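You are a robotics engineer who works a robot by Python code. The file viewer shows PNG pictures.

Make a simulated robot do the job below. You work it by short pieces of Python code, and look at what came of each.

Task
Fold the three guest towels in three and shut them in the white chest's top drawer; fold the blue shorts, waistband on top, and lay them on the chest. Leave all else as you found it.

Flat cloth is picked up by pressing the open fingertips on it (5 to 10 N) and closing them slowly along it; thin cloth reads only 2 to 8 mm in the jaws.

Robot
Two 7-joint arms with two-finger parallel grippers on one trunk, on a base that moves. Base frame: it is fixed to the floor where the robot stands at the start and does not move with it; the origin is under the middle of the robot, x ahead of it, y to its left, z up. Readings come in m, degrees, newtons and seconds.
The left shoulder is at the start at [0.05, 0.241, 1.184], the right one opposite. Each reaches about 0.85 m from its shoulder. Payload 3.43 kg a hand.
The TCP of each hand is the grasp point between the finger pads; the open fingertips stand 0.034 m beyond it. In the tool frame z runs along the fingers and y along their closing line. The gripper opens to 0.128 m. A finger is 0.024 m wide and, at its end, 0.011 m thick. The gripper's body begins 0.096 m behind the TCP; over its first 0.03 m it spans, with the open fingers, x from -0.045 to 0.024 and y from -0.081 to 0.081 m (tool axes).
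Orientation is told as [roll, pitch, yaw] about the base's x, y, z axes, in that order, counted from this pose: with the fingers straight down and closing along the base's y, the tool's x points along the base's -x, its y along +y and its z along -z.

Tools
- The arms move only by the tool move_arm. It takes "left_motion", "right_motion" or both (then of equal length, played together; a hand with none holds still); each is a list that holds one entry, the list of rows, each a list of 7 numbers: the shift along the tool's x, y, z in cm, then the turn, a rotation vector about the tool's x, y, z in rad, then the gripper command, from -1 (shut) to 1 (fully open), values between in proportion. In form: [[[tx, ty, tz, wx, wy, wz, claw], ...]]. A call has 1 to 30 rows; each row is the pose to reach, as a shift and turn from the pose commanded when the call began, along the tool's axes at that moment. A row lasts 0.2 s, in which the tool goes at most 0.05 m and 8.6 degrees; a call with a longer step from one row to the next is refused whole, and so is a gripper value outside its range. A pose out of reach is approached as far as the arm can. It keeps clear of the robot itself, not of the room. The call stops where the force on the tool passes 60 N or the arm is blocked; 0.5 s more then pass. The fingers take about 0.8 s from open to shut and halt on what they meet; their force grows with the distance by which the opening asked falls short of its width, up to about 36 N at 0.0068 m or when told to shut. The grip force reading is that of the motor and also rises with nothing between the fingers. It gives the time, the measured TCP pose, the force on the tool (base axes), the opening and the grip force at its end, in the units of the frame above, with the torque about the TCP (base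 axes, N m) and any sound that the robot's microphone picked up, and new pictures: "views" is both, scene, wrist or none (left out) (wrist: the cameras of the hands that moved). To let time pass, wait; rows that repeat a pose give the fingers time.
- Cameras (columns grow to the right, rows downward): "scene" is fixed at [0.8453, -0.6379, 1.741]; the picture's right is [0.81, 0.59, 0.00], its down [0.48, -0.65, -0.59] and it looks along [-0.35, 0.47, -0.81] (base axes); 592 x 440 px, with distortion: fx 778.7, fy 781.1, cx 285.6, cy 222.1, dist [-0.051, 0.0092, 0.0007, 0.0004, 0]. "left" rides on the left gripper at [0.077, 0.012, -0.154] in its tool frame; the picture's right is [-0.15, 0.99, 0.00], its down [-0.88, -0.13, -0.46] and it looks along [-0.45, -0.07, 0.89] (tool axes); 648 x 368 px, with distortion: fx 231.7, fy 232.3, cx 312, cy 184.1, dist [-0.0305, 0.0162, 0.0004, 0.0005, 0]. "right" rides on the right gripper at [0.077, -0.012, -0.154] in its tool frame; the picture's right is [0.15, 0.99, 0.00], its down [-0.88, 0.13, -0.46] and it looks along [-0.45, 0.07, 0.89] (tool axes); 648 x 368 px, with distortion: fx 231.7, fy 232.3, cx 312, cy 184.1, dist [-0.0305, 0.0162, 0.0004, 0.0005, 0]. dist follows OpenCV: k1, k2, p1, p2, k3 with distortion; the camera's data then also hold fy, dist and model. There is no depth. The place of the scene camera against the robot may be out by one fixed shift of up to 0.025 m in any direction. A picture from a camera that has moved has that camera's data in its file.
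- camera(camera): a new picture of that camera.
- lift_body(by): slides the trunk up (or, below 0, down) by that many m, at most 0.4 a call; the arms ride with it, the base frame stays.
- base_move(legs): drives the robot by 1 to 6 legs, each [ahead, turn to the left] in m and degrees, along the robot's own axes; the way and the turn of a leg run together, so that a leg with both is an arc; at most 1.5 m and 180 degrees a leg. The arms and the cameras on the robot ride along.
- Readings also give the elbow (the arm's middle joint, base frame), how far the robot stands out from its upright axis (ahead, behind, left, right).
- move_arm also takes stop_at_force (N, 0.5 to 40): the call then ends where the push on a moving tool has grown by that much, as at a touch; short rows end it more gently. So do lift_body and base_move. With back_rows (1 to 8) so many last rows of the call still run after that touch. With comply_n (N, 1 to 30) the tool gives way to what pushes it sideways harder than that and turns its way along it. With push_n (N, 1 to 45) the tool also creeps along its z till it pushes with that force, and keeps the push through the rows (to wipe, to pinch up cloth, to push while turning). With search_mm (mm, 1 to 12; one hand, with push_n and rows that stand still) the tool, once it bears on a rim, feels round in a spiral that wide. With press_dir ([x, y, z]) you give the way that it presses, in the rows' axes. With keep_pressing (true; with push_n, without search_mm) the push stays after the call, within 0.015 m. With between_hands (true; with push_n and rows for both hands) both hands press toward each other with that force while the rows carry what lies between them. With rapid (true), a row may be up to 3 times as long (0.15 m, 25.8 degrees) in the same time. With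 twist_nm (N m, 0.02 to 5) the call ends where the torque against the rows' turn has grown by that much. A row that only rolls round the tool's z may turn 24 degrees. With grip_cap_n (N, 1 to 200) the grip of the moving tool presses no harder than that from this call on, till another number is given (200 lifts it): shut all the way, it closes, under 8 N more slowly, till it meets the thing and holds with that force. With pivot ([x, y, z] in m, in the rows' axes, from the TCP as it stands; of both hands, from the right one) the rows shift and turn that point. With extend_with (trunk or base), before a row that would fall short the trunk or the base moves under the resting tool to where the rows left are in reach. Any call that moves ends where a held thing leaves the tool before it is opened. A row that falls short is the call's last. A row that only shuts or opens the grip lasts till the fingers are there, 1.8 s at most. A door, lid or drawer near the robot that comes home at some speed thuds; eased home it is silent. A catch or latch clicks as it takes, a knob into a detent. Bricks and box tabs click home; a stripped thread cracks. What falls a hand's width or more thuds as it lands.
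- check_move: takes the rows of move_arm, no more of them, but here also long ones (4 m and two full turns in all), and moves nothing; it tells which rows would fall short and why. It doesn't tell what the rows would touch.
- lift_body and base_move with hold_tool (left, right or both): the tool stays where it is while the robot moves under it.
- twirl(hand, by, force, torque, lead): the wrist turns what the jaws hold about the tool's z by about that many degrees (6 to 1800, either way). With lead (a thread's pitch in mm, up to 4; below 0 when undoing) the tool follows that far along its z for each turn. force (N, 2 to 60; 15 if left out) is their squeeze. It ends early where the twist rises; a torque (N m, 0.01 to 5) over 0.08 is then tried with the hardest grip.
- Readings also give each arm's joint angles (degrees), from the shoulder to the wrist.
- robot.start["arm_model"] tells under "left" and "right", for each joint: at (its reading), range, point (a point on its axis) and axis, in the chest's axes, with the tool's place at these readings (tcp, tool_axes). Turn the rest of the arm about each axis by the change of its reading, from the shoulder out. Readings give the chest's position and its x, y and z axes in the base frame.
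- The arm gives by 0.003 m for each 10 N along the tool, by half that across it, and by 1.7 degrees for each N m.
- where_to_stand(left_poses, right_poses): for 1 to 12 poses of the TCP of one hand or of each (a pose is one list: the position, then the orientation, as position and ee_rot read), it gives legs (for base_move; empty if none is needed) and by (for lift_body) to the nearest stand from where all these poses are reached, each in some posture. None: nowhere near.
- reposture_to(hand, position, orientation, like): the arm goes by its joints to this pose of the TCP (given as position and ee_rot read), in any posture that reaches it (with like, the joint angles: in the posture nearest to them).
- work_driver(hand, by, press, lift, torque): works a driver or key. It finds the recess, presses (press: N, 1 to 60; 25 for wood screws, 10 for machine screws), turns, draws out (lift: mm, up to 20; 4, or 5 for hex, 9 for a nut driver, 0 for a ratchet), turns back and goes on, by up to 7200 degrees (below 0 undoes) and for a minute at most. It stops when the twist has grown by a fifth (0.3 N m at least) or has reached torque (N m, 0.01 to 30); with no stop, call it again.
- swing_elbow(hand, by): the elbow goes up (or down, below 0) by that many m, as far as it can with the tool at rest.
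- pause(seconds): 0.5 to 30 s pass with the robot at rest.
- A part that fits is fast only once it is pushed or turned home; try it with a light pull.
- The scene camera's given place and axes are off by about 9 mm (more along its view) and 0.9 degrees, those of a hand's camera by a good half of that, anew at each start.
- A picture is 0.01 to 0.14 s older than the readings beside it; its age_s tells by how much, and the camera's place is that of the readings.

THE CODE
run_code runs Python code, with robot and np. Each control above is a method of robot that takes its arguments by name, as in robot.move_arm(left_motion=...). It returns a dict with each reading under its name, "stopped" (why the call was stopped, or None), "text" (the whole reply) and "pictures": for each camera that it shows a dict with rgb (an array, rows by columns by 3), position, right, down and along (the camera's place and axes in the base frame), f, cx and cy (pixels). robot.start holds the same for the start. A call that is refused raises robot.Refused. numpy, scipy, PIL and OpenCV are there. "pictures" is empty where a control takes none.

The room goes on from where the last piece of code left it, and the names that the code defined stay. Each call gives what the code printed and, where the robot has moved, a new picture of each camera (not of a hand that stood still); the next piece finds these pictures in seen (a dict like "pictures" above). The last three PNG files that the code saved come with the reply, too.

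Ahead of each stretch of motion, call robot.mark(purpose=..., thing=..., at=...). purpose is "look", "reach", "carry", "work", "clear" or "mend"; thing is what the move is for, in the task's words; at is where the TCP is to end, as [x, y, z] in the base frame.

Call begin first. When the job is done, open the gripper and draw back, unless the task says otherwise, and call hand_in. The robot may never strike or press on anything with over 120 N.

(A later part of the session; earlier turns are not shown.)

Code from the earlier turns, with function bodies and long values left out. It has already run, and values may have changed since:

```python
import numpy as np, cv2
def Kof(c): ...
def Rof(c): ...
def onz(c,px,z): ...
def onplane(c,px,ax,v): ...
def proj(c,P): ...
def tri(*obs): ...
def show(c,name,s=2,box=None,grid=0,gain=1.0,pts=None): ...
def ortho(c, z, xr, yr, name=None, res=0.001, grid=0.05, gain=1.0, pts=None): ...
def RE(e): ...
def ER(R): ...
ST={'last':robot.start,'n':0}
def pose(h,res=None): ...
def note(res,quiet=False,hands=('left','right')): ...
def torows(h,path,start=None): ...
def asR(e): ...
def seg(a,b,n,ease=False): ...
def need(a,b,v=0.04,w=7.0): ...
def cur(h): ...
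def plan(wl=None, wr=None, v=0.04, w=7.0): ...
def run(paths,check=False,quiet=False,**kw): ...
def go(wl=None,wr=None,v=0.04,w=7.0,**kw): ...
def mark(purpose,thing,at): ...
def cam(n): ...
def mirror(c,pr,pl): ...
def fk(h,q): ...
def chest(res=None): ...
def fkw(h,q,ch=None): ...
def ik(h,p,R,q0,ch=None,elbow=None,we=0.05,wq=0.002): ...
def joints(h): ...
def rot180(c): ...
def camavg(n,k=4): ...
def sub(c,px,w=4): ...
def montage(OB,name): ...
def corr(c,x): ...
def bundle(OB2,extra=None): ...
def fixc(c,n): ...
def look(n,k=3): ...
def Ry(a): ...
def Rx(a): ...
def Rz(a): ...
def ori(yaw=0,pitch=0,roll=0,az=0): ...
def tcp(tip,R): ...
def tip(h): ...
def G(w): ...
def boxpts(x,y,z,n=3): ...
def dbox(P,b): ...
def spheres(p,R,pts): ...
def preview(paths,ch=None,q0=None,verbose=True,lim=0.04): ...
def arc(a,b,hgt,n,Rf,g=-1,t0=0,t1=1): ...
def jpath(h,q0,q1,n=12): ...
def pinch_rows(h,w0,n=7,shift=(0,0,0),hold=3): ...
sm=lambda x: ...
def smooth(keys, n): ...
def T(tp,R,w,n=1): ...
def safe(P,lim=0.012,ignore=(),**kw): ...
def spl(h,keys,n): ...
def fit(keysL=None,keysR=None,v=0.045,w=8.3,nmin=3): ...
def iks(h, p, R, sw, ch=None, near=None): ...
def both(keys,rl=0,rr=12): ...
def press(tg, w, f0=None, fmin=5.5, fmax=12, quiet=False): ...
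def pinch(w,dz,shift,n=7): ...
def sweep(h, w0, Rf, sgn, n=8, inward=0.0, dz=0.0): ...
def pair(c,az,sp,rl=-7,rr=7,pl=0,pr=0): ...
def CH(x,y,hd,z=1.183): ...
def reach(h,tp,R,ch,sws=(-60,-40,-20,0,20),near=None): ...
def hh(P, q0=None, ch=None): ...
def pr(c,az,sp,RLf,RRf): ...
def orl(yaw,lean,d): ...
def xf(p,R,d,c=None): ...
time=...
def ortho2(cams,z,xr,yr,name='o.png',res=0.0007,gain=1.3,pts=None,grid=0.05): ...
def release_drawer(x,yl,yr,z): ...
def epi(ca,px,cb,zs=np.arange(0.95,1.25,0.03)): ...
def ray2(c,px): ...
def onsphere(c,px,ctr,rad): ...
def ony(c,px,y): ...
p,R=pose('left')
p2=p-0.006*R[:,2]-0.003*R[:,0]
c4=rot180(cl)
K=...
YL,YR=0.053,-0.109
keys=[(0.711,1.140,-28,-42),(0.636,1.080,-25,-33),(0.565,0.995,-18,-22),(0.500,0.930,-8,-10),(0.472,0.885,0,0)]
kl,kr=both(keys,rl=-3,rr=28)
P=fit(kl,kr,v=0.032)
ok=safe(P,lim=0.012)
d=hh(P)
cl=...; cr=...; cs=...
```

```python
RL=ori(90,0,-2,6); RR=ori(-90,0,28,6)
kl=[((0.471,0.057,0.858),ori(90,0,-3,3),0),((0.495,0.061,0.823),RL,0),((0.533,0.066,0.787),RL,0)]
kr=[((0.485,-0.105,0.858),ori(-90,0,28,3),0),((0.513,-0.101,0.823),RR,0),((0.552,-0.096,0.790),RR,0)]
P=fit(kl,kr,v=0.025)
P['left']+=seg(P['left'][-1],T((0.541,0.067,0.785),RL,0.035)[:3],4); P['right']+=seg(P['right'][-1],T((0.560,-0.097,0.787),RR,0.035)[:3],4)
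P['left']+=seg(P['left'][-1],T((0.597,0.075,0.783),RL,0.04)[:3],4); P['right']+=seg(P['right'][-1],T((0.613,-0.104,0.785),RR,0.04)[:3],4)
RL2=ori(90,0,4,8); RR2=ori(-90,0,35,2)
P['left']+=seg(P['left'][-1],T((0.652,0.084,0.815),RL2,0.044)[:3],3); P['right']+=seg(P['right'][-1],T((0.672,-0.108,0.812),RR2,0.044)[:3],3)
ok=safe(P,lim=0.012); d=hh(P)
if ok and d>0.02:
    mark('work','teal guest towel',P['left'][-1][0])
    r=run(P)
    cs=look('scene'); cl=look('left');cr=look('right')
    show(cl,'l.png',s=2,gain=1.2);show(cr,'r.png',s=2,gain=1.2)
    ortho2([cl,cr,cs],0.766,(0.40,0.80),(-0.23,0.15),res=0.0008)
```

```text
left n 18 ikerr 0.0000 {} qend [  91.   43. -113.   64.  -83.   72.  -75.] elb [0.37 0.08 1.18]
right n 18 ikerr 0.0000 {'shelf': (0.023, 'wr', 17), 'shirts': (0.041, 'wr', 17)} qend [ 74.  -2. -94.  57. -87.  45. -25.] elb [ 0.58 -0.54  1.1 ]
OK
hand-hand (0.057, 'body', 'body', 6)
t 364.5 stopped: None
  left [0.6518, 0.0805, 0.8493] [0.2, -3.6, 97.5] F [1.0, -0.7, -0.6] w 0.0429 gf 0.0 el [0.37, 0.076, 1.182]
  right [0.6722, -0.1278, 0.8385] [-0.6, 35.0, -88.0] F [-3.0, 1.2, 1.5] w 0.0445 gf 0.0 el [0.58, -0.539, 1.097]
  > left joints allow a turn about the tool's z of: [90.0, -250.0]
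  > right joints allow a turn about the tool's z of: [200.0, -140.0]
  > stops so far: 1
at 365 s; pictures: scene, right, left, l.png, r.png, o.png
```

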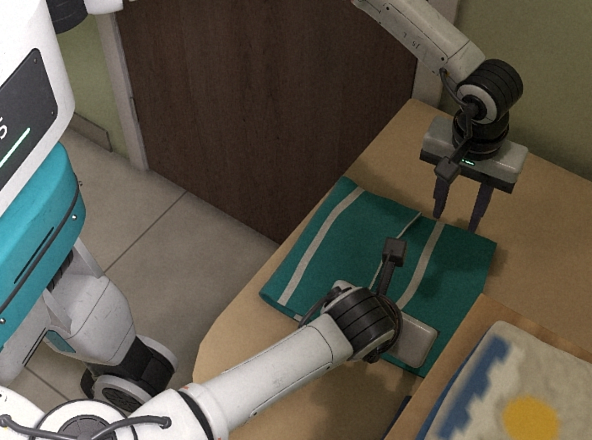

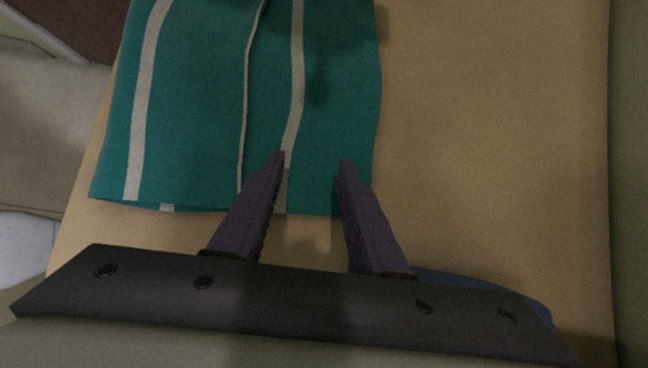

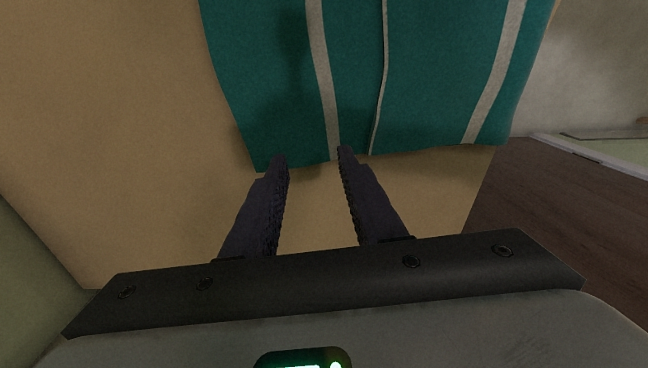

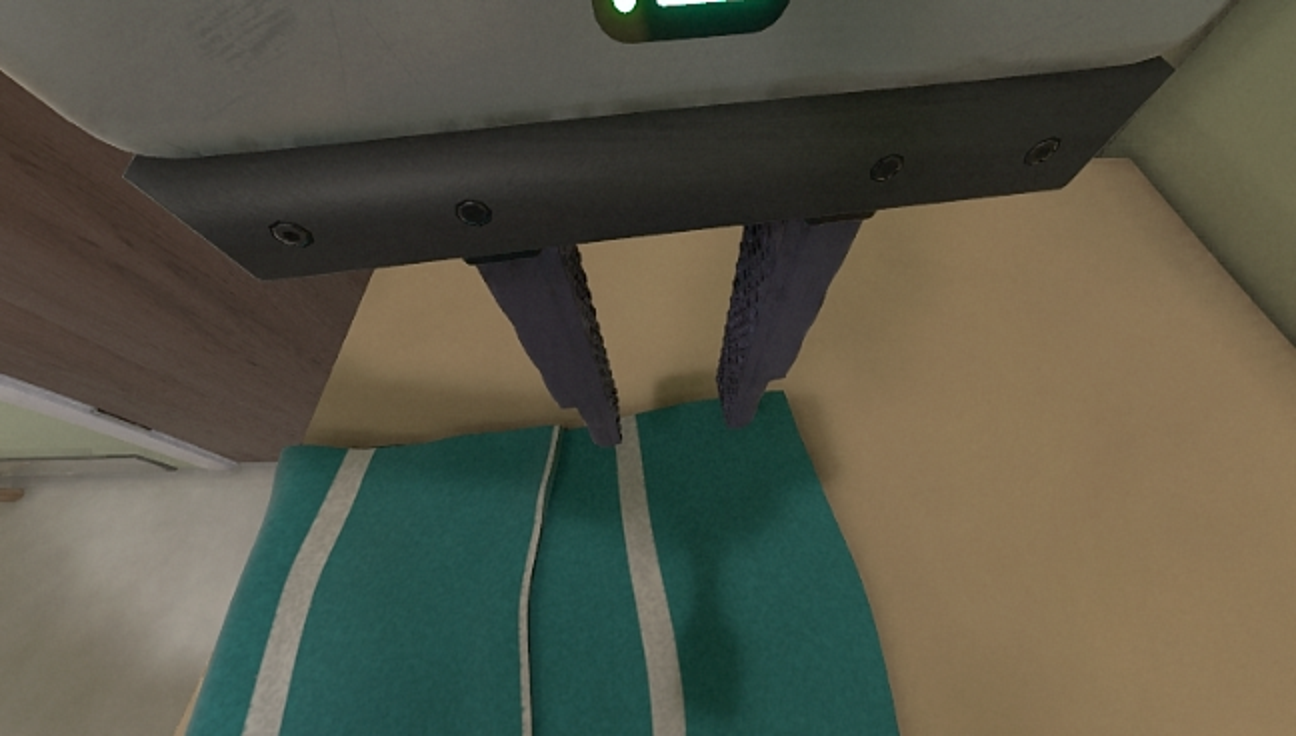

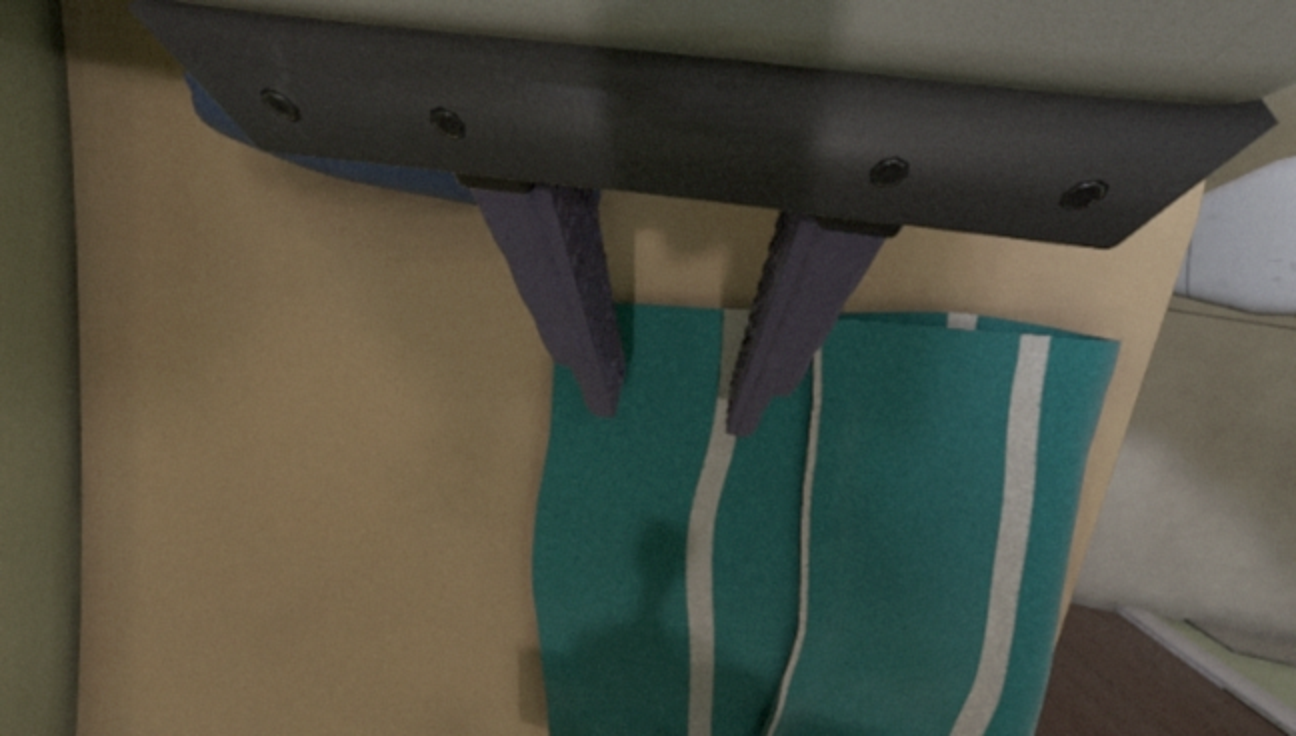

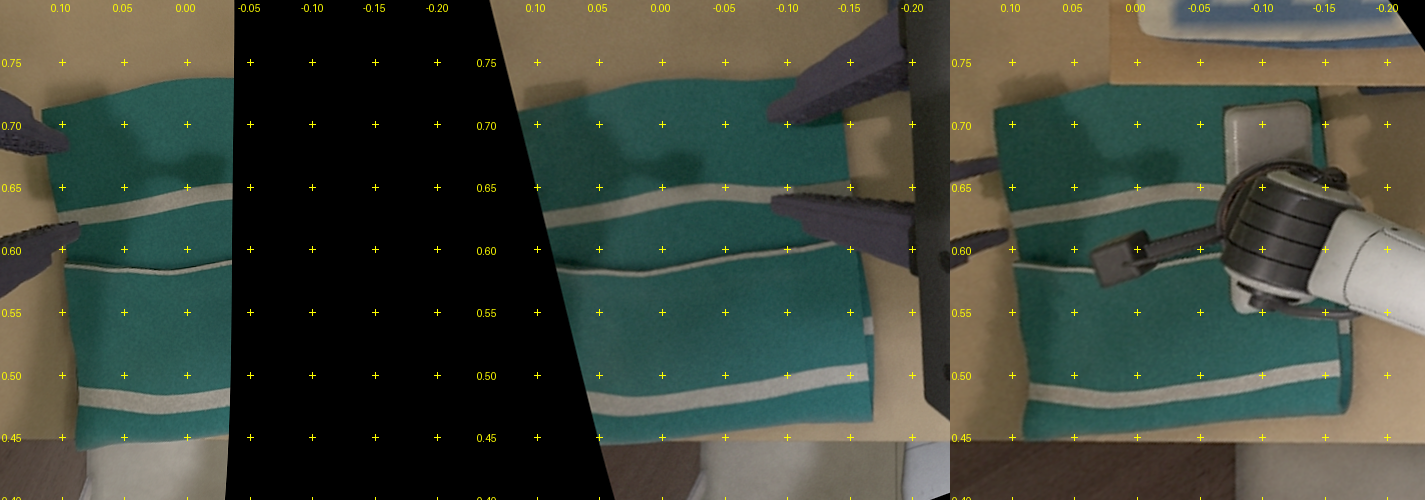

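```python
print([onz(cl,(a/2,b/2),0.7645).round(4) for a,b in [(783,391),(797,428),(812,465)]],[onz(cr,(a/2,b/2),0.7645).round(4) for a,b in [(553,372),(550,420),(546,460)]])
RL=ori(90,0,5,9); RR=ori(-90,0,39,0)
tL=np.array([0.690,0.086,0.7632]); tR=np.array([0.7095,-0.104,0.7680])
wl=[T(tL+[-0.006,0,0.018],RL,0.044),T(tL+[0,0,0.006],RL,0.044,1),T(tL,RL,0.044,2),T(tL,RL,0.044,2)]
wr=[T(tR+[-0.010,0,0.016],RR,0.044),T(tR+[0,0,0.006],RR,0.044,1),T(tR,RR,0.044,2),T(tR,RR,0.044,2)]
P=plan(wl,wr,v=0.03)
ok=safe(P,lim=0.014)
if ok:
    f0={h:ST['last'][h+'_ft_force'][2] for h in ('left','right')}
    mark('reach','teal guest towel',tcp(tL,RL))
    r=run(P); print({h:round(r[h+'_ft_force'][2]-f0[h],1) for h in f0},tip('left'),tip('right'))
    cl=look('left');cr=look('right')
    show(cl,'l.png',s=3,box=(200,130,460,290),gain=1.5);show(cr,'r.png',s=3,box=(200,130,460,290),gain=1.5)
```

```text
[array([0.7133, 0.117 , 0.7645]), array([0.7178, 0.0945, 0.7645]), array([0.7224, 0.0739, 0.7645])] [array([ 0.7385, -0.1011,  0.7645]), array([ 0.7366, -0.075 ,  0.7645]), array([ 0.7357, -0.0524,  0.7645])]
left n 7 ikerr 0.0000 {} qend [  83.   30. -113.   43.  -80.   69.  -82.] elb [0.42 0.03 1.14]
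right n 7 ikerr 0.0000 {'shelf': (0.019, 'wr', 0), 'shirts': (0.039, 'wr', 0)} qend [ 67.  -6. -90.  40. -81.  42. -42.] elb [ 0.56 -0.52  1.06]
OK
t 366.0 stopped: None
  left [0.6907, 0.0834, 0.7985] [0.0, -5.1, 99.4] F [-2.0, -1.0, 3.9] w 0.0429 gf 0.0 el [0.416, 0.03, 1.14]
  right [0.7089, -0.1253, 0.7973] [0.0, 39.3, -90.1] F [-3.7, -0.3, 6.7] w 0.0445 gf 0.1 el [0.56, -0.522, 1.063]
  > left joints allow a turn about the tool's z of: [90.0, -260.0]
  > right joints allow a turn about the tool's z of: [220.0, -130.0]
  > stops so far: 1
{'left': 4.5, 'right': 5.2} [0.6902 0.0864 0.7646] [ 0.7089 -0.1038  0.771 ]
at 366 s; pictures: scene, right, left, l.png, r.png
```

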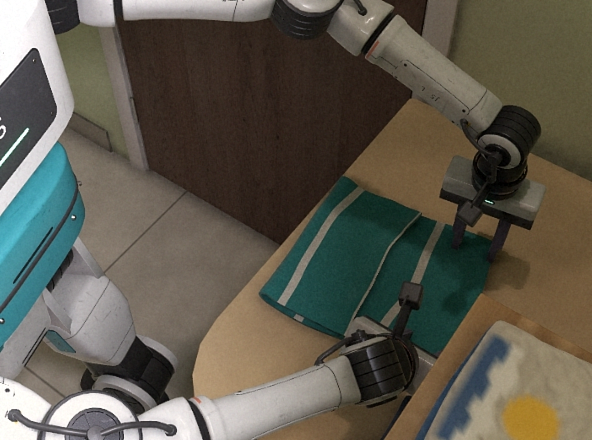

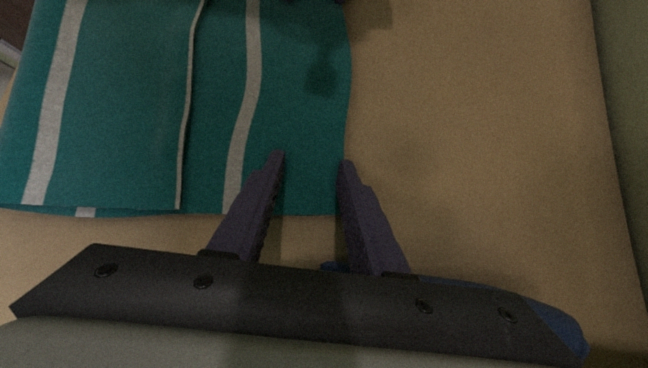

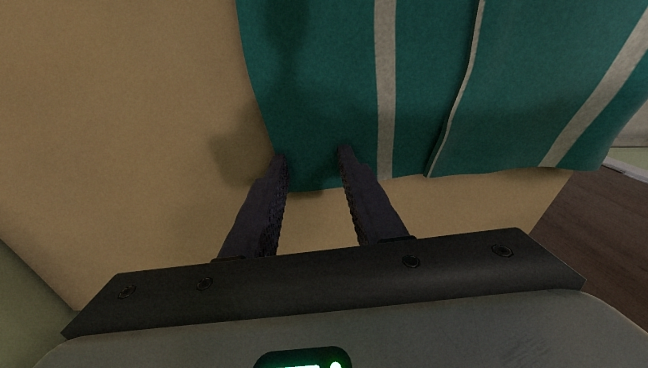

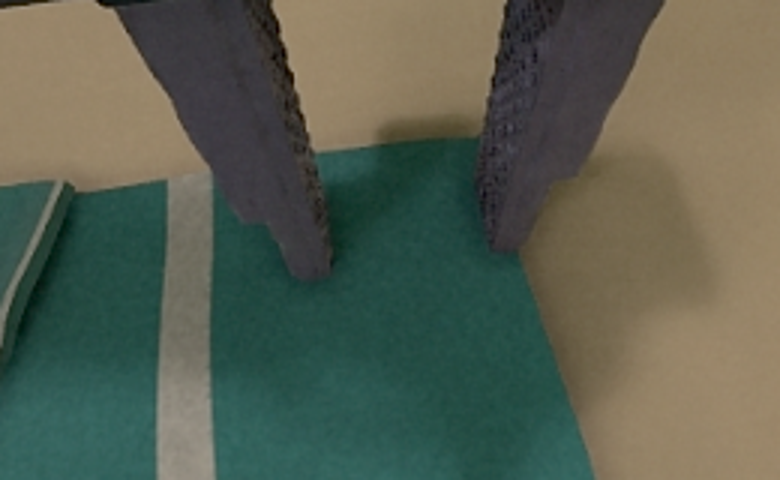

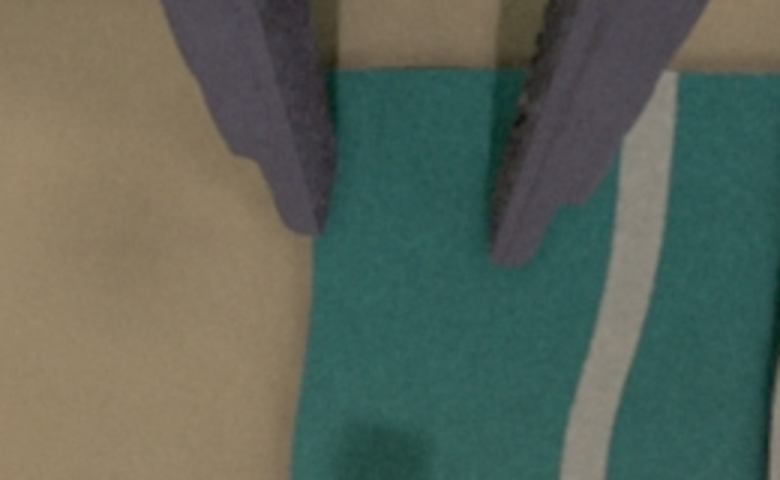

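```python
mark('work','teal guest towel',tcp(tL+[-0.012,0,0],RL))
r=pinch({'left':0.044,'right':0.044},{'left':-0.001,'right':-0.0005},{'left':np.array([-0.012,-0.0018,0]),'right':np.array([-0.012,0,0])})
cs=look('scene');cl=look('left');cr=look('right')
ortho2([cl,cr,cs],0.768,(0.40,0.80),(-0.23,0.15),res=0.0008)
print(tip('left'),tip('right'))
```

```text
t 368.7 stopped: None
  left [0.6808, 0.0811, 0.7984] [-0.6, -5.0, 99.3] F [2.1, -2.3, 3.5] w 0.0062 gf 6.2 el [0.404, 0.043, 1.146]
  right [0.6991, -0.1248, 0.7972] [0.4, 39.4, -90.1] F [-0.9, 2.2, 6.3] w 0.0039 gf 26.0 el [0.564, -0.53, 1.064]
  > left joints allow a turn about the tool's z of: [90.0, -250.0]
  > right joints allow a turn about the tool's z of: [210.0, -130.0]
  > stops so far: 1
[0.6807 0.0841 0.7645] [ 0.6994 -0.1032  0.7709]
at 369 s; pictures: scene, right, left, o.png
```

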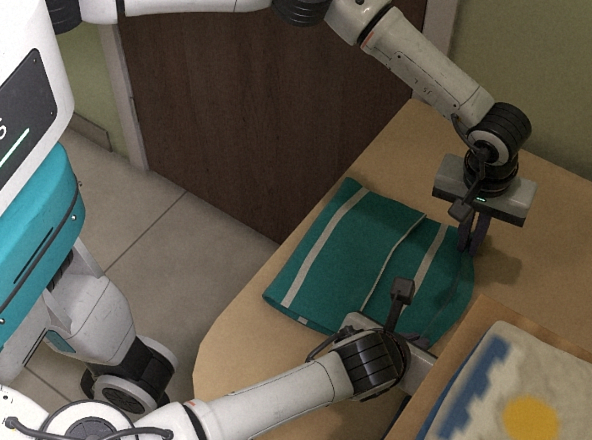

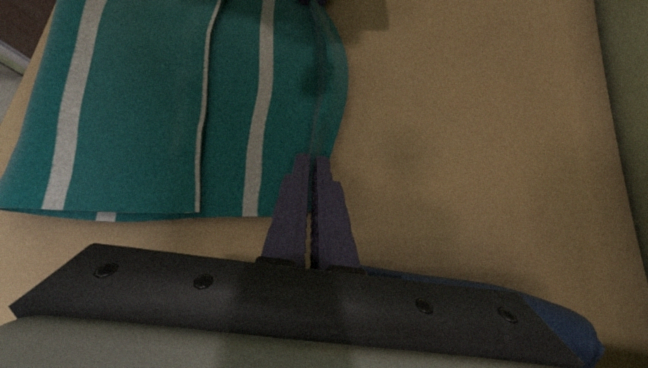

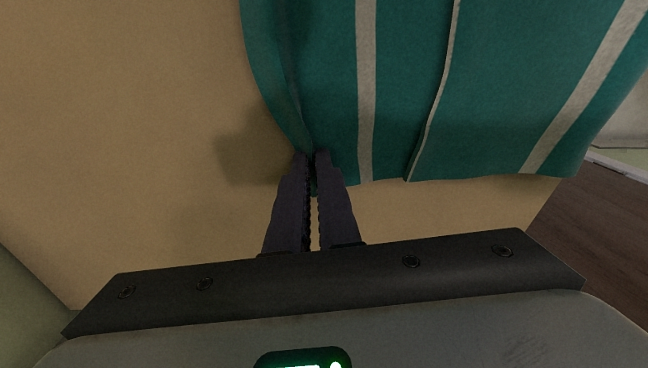

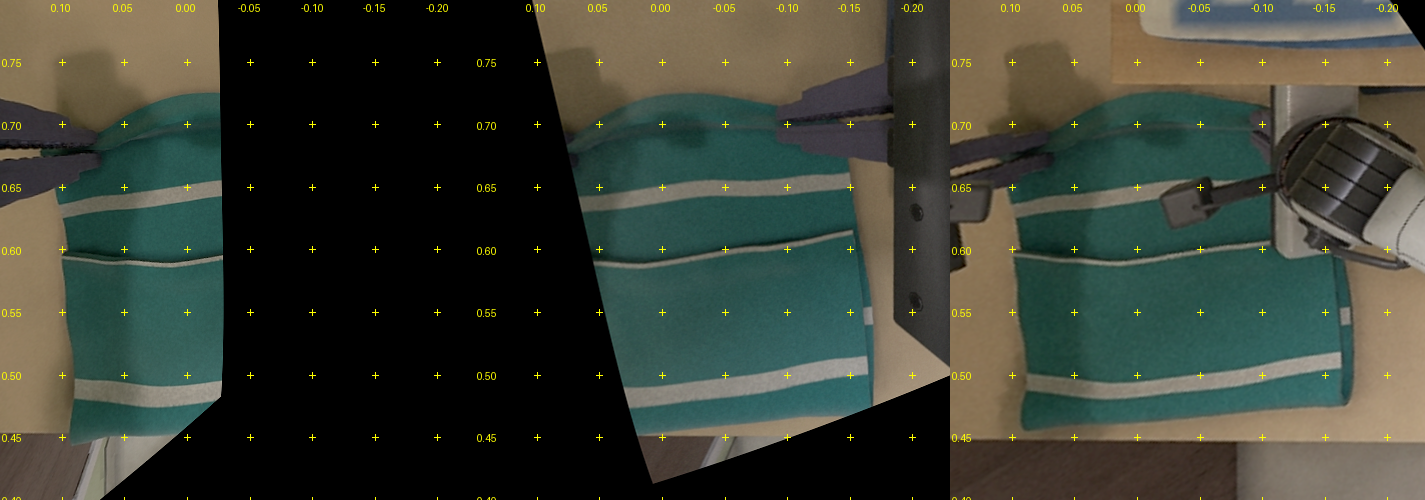

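```python
aL=tip('left'); aR=tip('right')
bL=np.array([0.511,0.064,0.787]); bR=np.array([0.533,-0.124,0.792])
P={'left':arc(aL,bL,0.073,12,lambda t:ori(90,0,5-t,9-4*t)),'right':arc(aR,bR,0.073,12,lambda t:ori(-90,-6*np.sin(np.pi*min(1,1.5*t)),39-4*t,5*t))}
RRe=P['right'][-1][1]; RLe=P['left'][-1][1]
P['left']+=seg(P['left'][-1],T(bL+[-0.008,0,0.0],RLe,0.035)[:3],4); P['right']+=seg(P['right'][-1],T(bR+[-0.008,0,0.0],RRe,0.035)[:3],4)
P['left']+=seg(P['left'][-1],T(bL+[-0.058,-0.004,0.0],RLe,0.04)[:3],4); P['right']+=seg(P['right'][-1],T(bR+[-0.058,-0.004,0.0],RRe,0.04)[:3],4)
P['left']+=seg(P['left'][-1],T(bL+[-0.05,0.004,0.06],ori(75,0,0,5),0.055)[:3],3); P['right']+=seg(P['right'][-1],T(bR+[-0.05,-0.012,0.06],ori(-78,0,24,5),0.055)[:3],3)
ok=safe(P,lim=0.014); d=hh(P)
if ok and d>0.02:
    mark('work','teal guest towel',tcp(bL,RLe))
    r=run(P)
    cs=look('scene'); cl=look('left');cr=look('right')
    show(cl,'l.png',s=2,gain=1.2);show(cr,'r.png',s=2,gain=1.2)
    ortho2([cl,cr,cs],0.775,(0.40,0.80),(-0.23,0.15),res=0.0008)
```

```text
left n 23 ikerr 0.0000 {} qend [ 104.   80. -117.  112.  -93.   76.  -82.] elb [0.18 0.14 1.19]
right n 23 ikerr 0.0000 {'shelf': (0.028, 'wr', 0), 'shirts': (0.048, 'wr', 0)} qend [  85.   -4. -100.   93. -104.   58.    8.] elb [ 0.59 -0.53  1.15]
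OK
hand-hand (0.071, 'body', 'body', 22)
t 373.8 stopped: None
  left [0.4599, 0.0684, 0.881] [0.8, 0.3, 80.1] F [0.6, -0.8, -2.3] w 0.0554 gf 0.1 el [0.18, 0.139, 1.192]
  right [0.4819, -0.1495, 0.881] [4.7, 23.2, -72.1] F [-1.1, 0.3, 1.6] w 0.0554 gf 0.0 el [0.585, -0.522, 1.163]
  > left joints allow a turn about the tool's z of: [90.0, -250.0]
  > right joints allow a turn about the tool's z of: [190.0, -180.0]
  > stops so far: 1
at 374 s; pictures: scene, right, left, l.png, r.png, o.png
```

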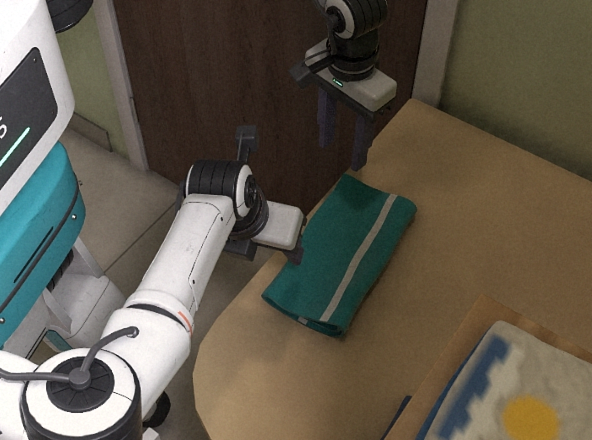

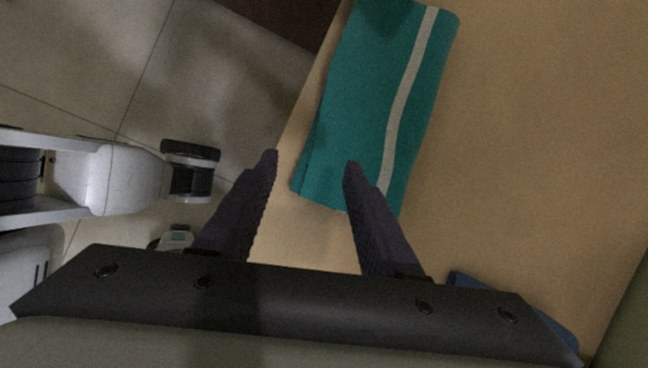

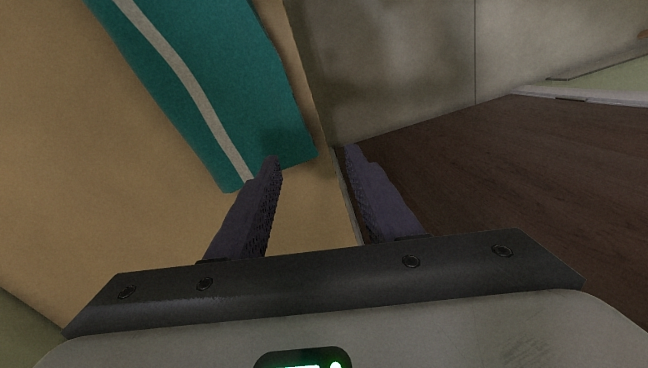

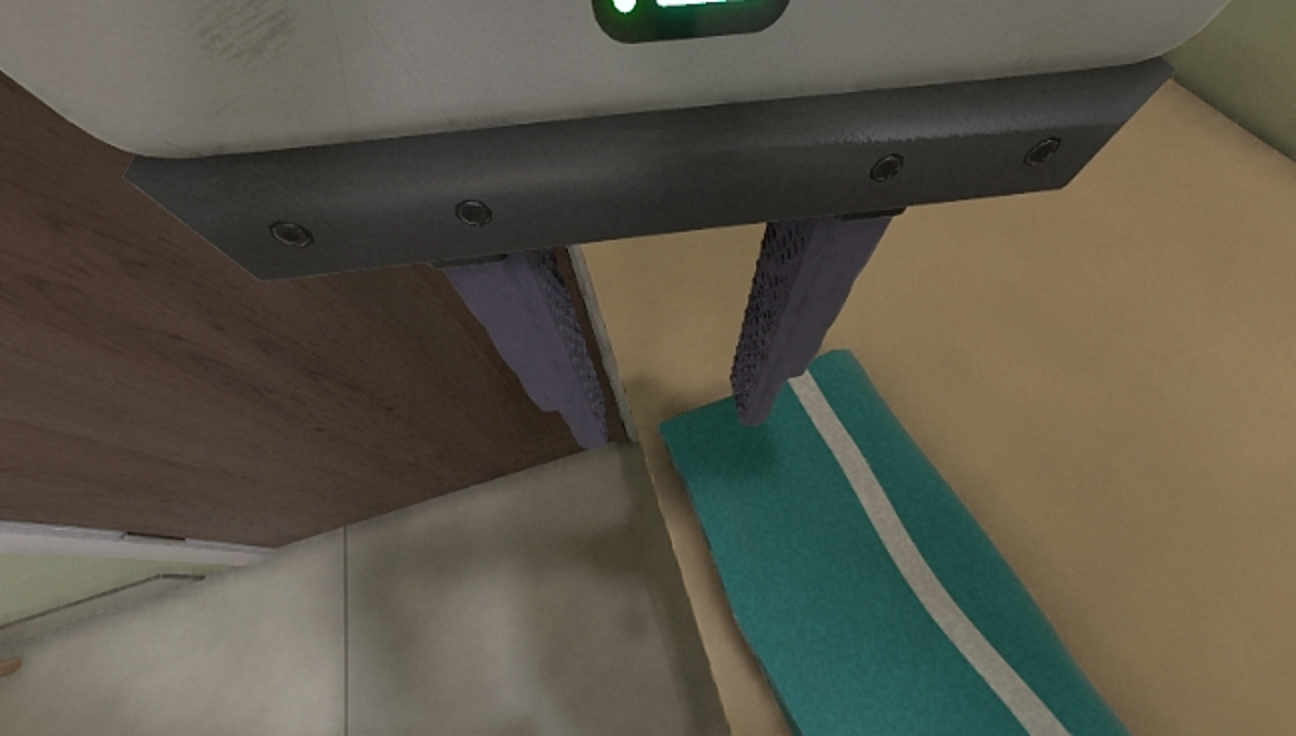

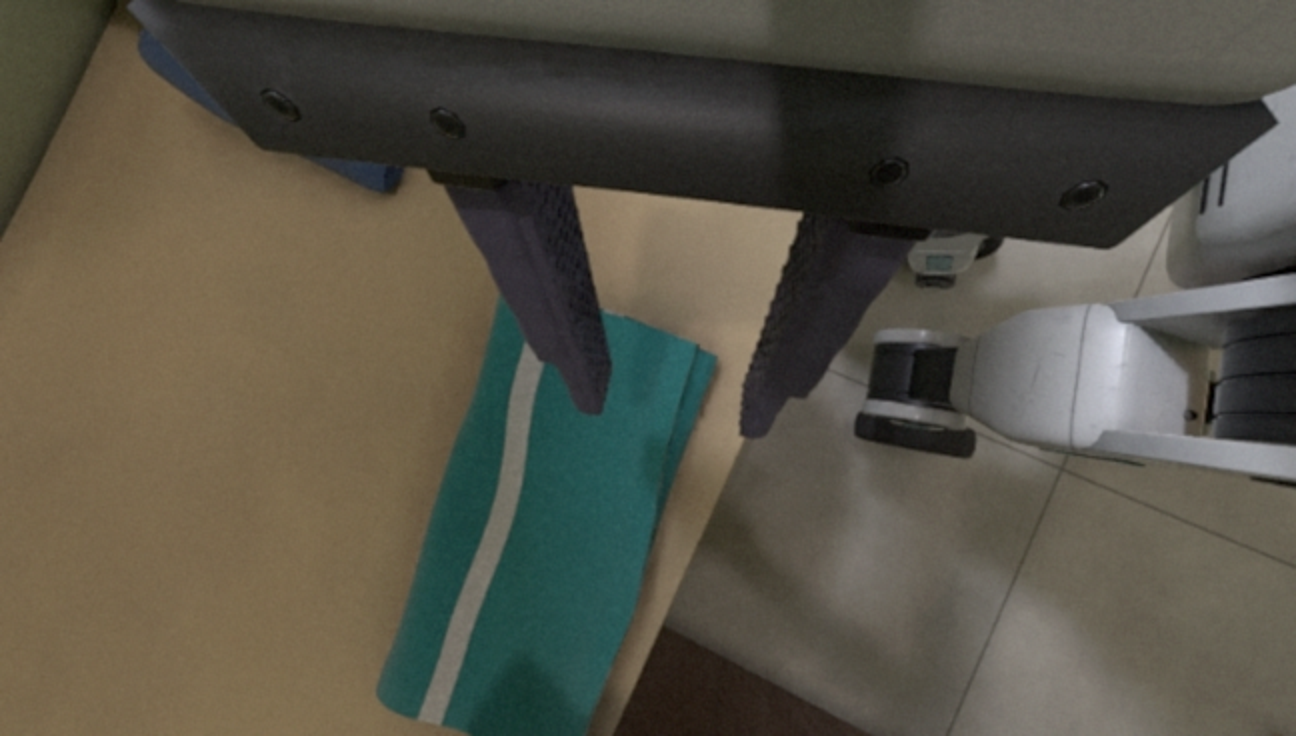

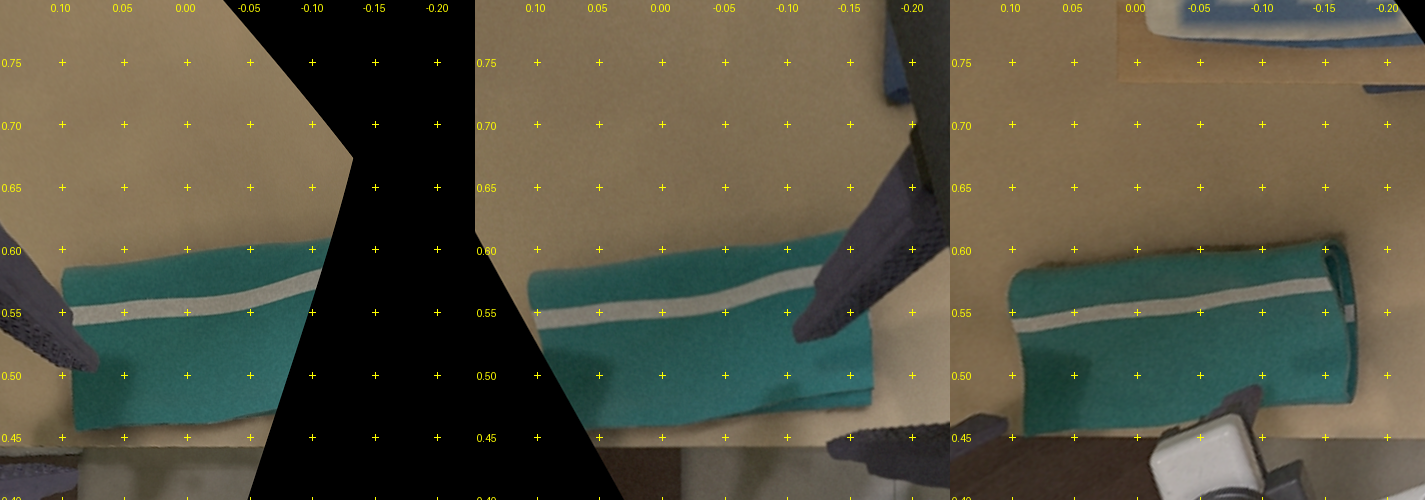

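```python
az=5.5
eL=np.array([0.522,0.093]); eR=np.array([0.545,-0.168]); u=np.array([-np.sin(np.radians(az)),np.cos(np.radians(az))])
w=0.055
RL=ori(0,0,-4.5,az); RR=ori(0,0,4.5,az)
tL=np.array([*(eL-u*(w/2-0.005)),0.7635]); tR=np.array([*(eR+u*(w/2-0.005)),0.7635])
kl=[(tL+[-0.025,0,0.075],ori(40,0,-2,az),w),(tL+[0,0,0.035],RL,w)]
kr=[(tR+[-0.025,0,0.075],ori(-40,0,12,az),w),(tR+[0,0,0.035],RR,w)]
P=fit(kl,kr,v=0.03)
P['left']+=[P['left'][-1]];P['right']+=[P['right'][-1]]
ok=safe(P,lim=0.014); d=hh(P)
if ok and d>0.02:
    mark('reach','teal guest towel',tcp(tL,RL))
    r=run(P)
    cl=look('left');cr=look('right')
    ortho2([cl,cr],0.768,(0.42,0.66),(-0.23,0.15),res=0.0005,pts=[tL+np.r_[u,0]*w/2,tL-np.r_[u,0]*w/2,tR+np.r_[u,0]*w/2,tR-np.r_[u,0]*w/2])
```

```text
left n 13 ikerr 0.0000 {} qend [  96.   67. -119.   94.  -85.   65. -164.] elb [0.25 0.13 1.19]
right n 13 ikerr 0.0000 {} qend [  84.  -19. -106.   61.  -88.   70.  -91.] elb [ 0.55 -0.46  1.15]
OK
hand-hand (0.066, 'body', 'body', 1)
t 377.4 stopped: None
  left [0.5244, 0.0737, 0.8319] [-4.5, -0.3, 5.5] F [0.1, -0.3, -0.6] w 0.0554 gf 0.1 el [0.248, 0.132, 1.186]
  right [0.5439, -0.1485, 0.8326] [4.4, -0.3, 5.6] F [-1.6, 1.4, 1.2] w 0.0554 gf 0.0 el [0.544, -0.464, 1.111]
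  > left joints allow a turn about the tool's z of: [0.0, -340.0]
  > right joints allow a turn about the tool's z of: [70.0, -80.0]
  > stops so far: 1
at 377 s; pictures: scene, right, left, o.png
```

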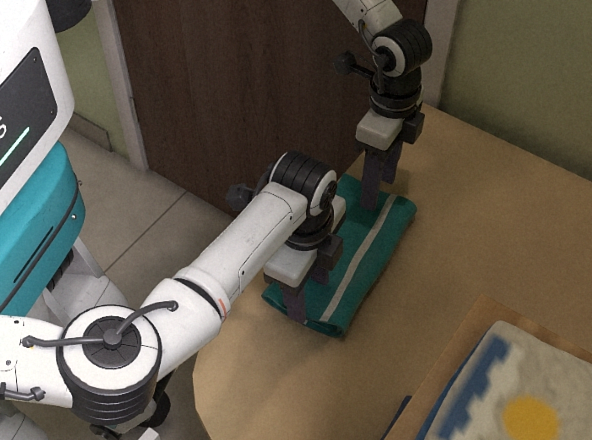

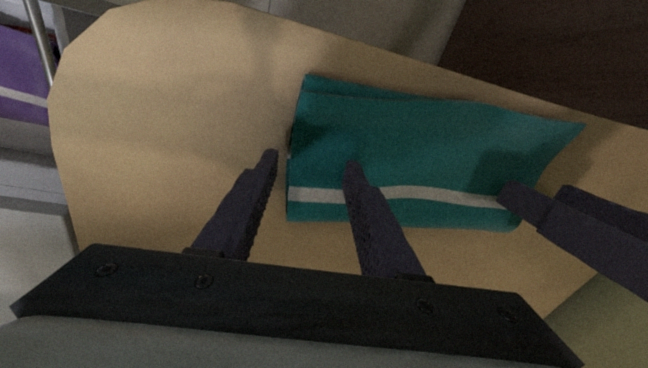

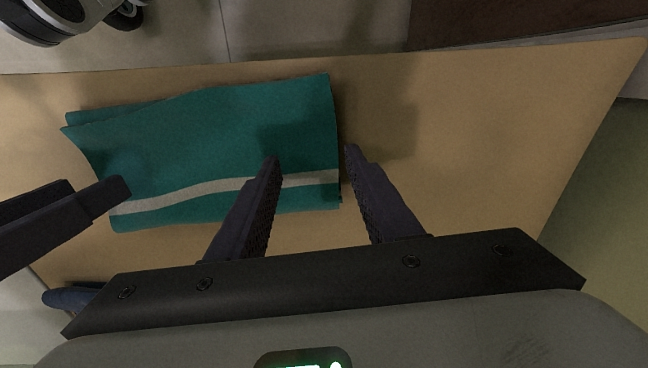

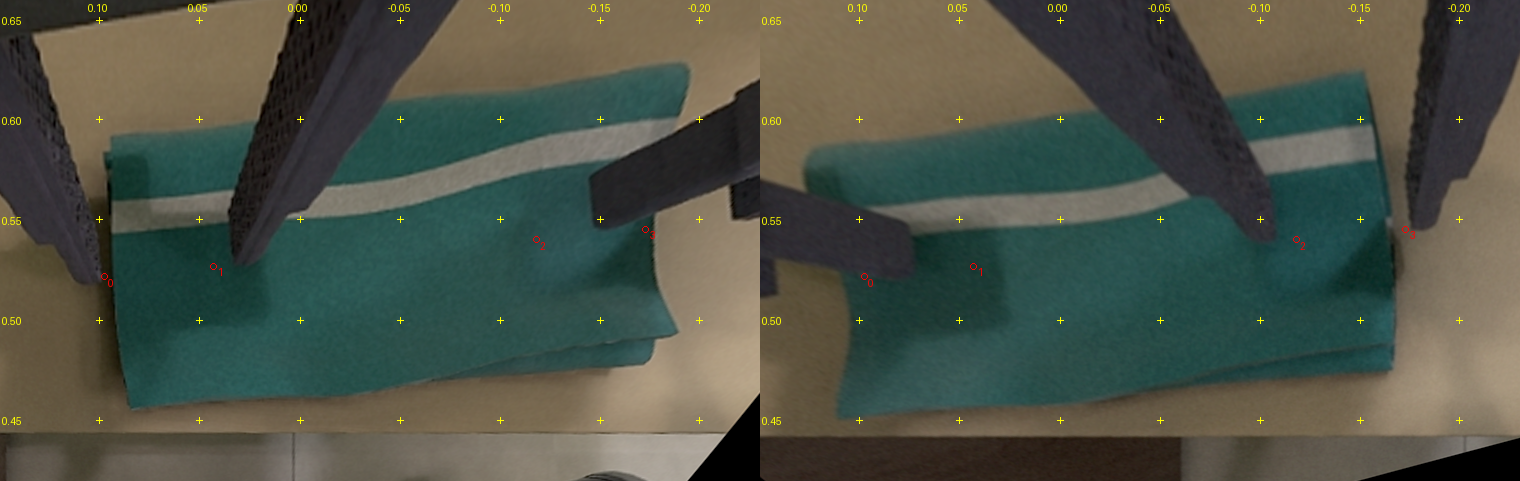

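```python
tR[1]+=0.001; tL[1]+=0.001
f0={h:ST['last'][h+'_ft_force'][2] for h in ('left','right')}
r=go([T(tL+[0,0,0.008],RL,w,2),T(tL,RL,w,2),T(tL,RL,w,2)],[T(tR+[0,0,0.008],RR,w,2),T(tR,RR,w,2),T(tR,RR,w,2)])
F={h:round(r[h+'_ft_force'][2]-f0[h],1) for h in f0}; print(F,tip('left'),tip('right'))
if all(4.5<f<17 for f in F.values()):
    mark('work','teal guest towel',tcp(tL-np.r_[u,0]*0.022,RL))
    P={'left':sweep('left',w,lambda a,t:ori(0,0,-(4.5+5.5*t),az),-1),'right':sweep('right',w,lambda a,t:ori(0,0,4.5+5.5*t,az),1)}
    r=run(P); print(tip('left'),tip('right'))
cl=look('left');cr=look('right')
show(cl,'l.png',s=2,gain=1.4);show(cr,'r.png',s=2,gain=1.4)
```

```text
t 377.9 stopped: None
  left [0.5234, 0.0739, 0.8187] [-4.6, -0.2, 5.6] F [-1.2, -1.0, -1.3] w 0.0554 gf 0.1 el [0.251, 0.131, 1.182]
  right [0.544, -0.1485, 0.8305] [4.4, -0.3, 5.5] F [-1.1, 1.8, 2.2] w 0.0554 gf 0.2 el [0.544, -0.464, 1.11]
  > right hand out of reach, approached as far as the arm can: row 1 (row 1: the arm would meet the robot's body; short by 0.011 m and 0.0 degrees)
  > left joints allow a turn about the tool's z of: [0.0, -340.0]
  > right joints allow a turn about the tool's z of: [0.0, -30.0]
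  > stops so far: 1
{'left': -0.7, 'right': 1.0} [0.5238 0.0712 0.7848] [ 0.5439 -0.1459  0.7966]
at 378 s; pictures: scene, left, l.png, r.png
```

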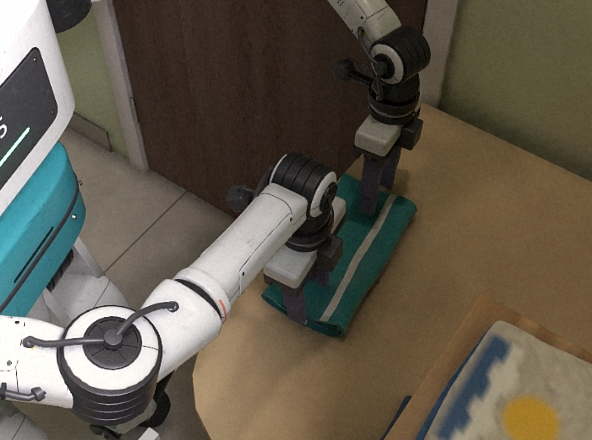

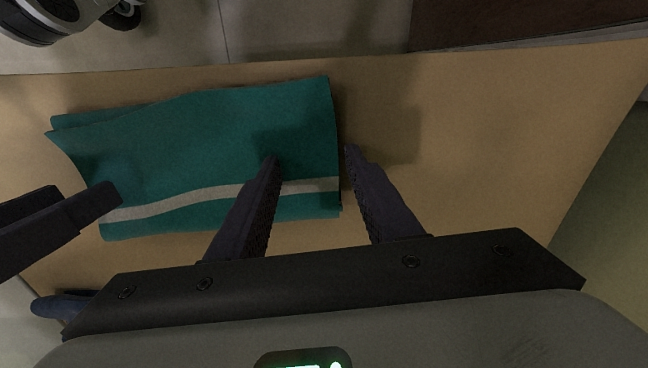

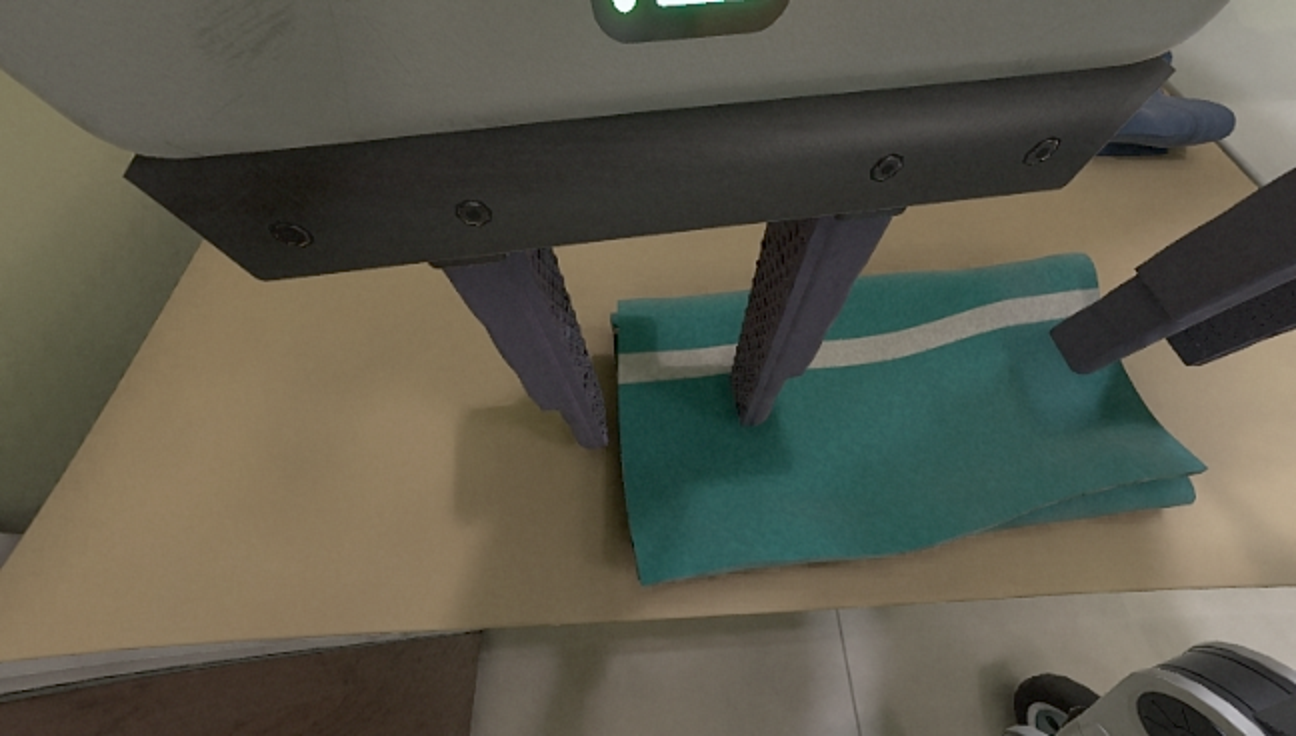

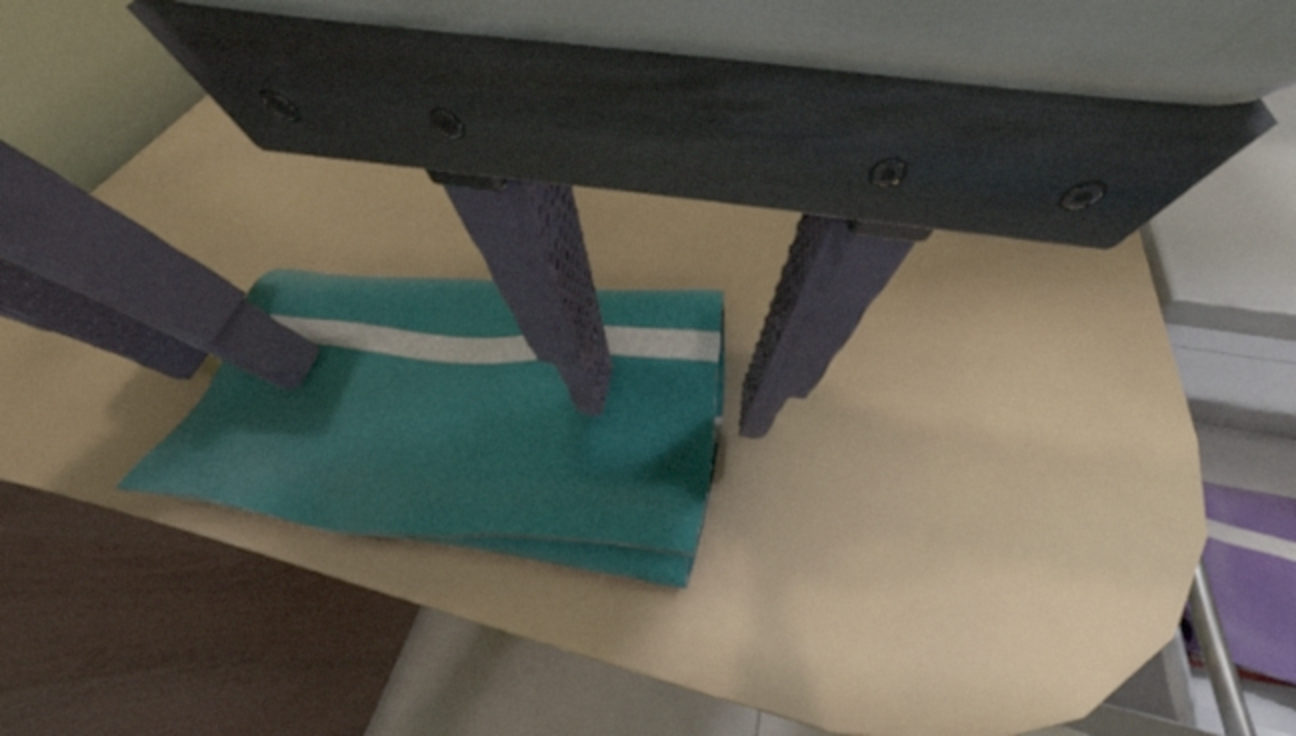

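```python
mark('reach','teal guest towel',tcp(tL,RL))
r=note(robot.base_move(legs=[[0,5]],hold_tool='both')); print(tip('left'),tip('right'),joints('left'),joints('right'))
P=plan([T(tL+[0,0,0.008],RL,w,2),T(tL,RL,w,2),T(tL,RL,w,2)],[T(tR+[0,0,0.008],RR,w,2),T(tR,RR,w,2),T(tR,RR,w,2)])
ok=safe(P)
cl=look('left');cr=look('right')
ortho2([cl,cr],0.768,(0.42,0.66),(-0.23,0.15),res=0.0005,pts=[tL+np.r_[u,0]*w/2,tL-np.r_[u,0]*w/2,tR+np.r_[u,0]*w/2,tR-np.r_[u,0]*w/2])
```

```text
t 379.8 stopped: None
  left [0.5238, 0.0735, 0.8187] [-4.5, 0.0, 5.5] F [-0.8, -0.1, -0.5] w 0.0554 gf 0.0 el [0.25, 0.124, 1.18]
  right [0.544, -0.1483, 0.8297] [4.6, -0.4, 5.3] F [-1.1, 2.6, 1.0] w 0.0554 gf 0.0 el [0.569, -0.463, 1.11]
  > stops so far: 1
[0.5241 0.0708 0.7848] [ 0.544  -0.1456  0.7958] [  92.    57.9 -116.6   88.3  -83.2   63.9 -165.6] [  76.4  -10.6  -95.7   67.7 -101.9   77.6  -86.6]
left n 6 ikerr 0.0000 {} qend [  89.   57. -117.   86.  -84.   61. -166.] elb [0.26 0.12 1.17]
right n 6 ikerr 0.0000 {} qend [  73.  -12.  -98.   64. -103.   75.  -88.] elb [ 0.56 -0.46  1.09]
OK
at 380 s; pictures: scene, o.png
```

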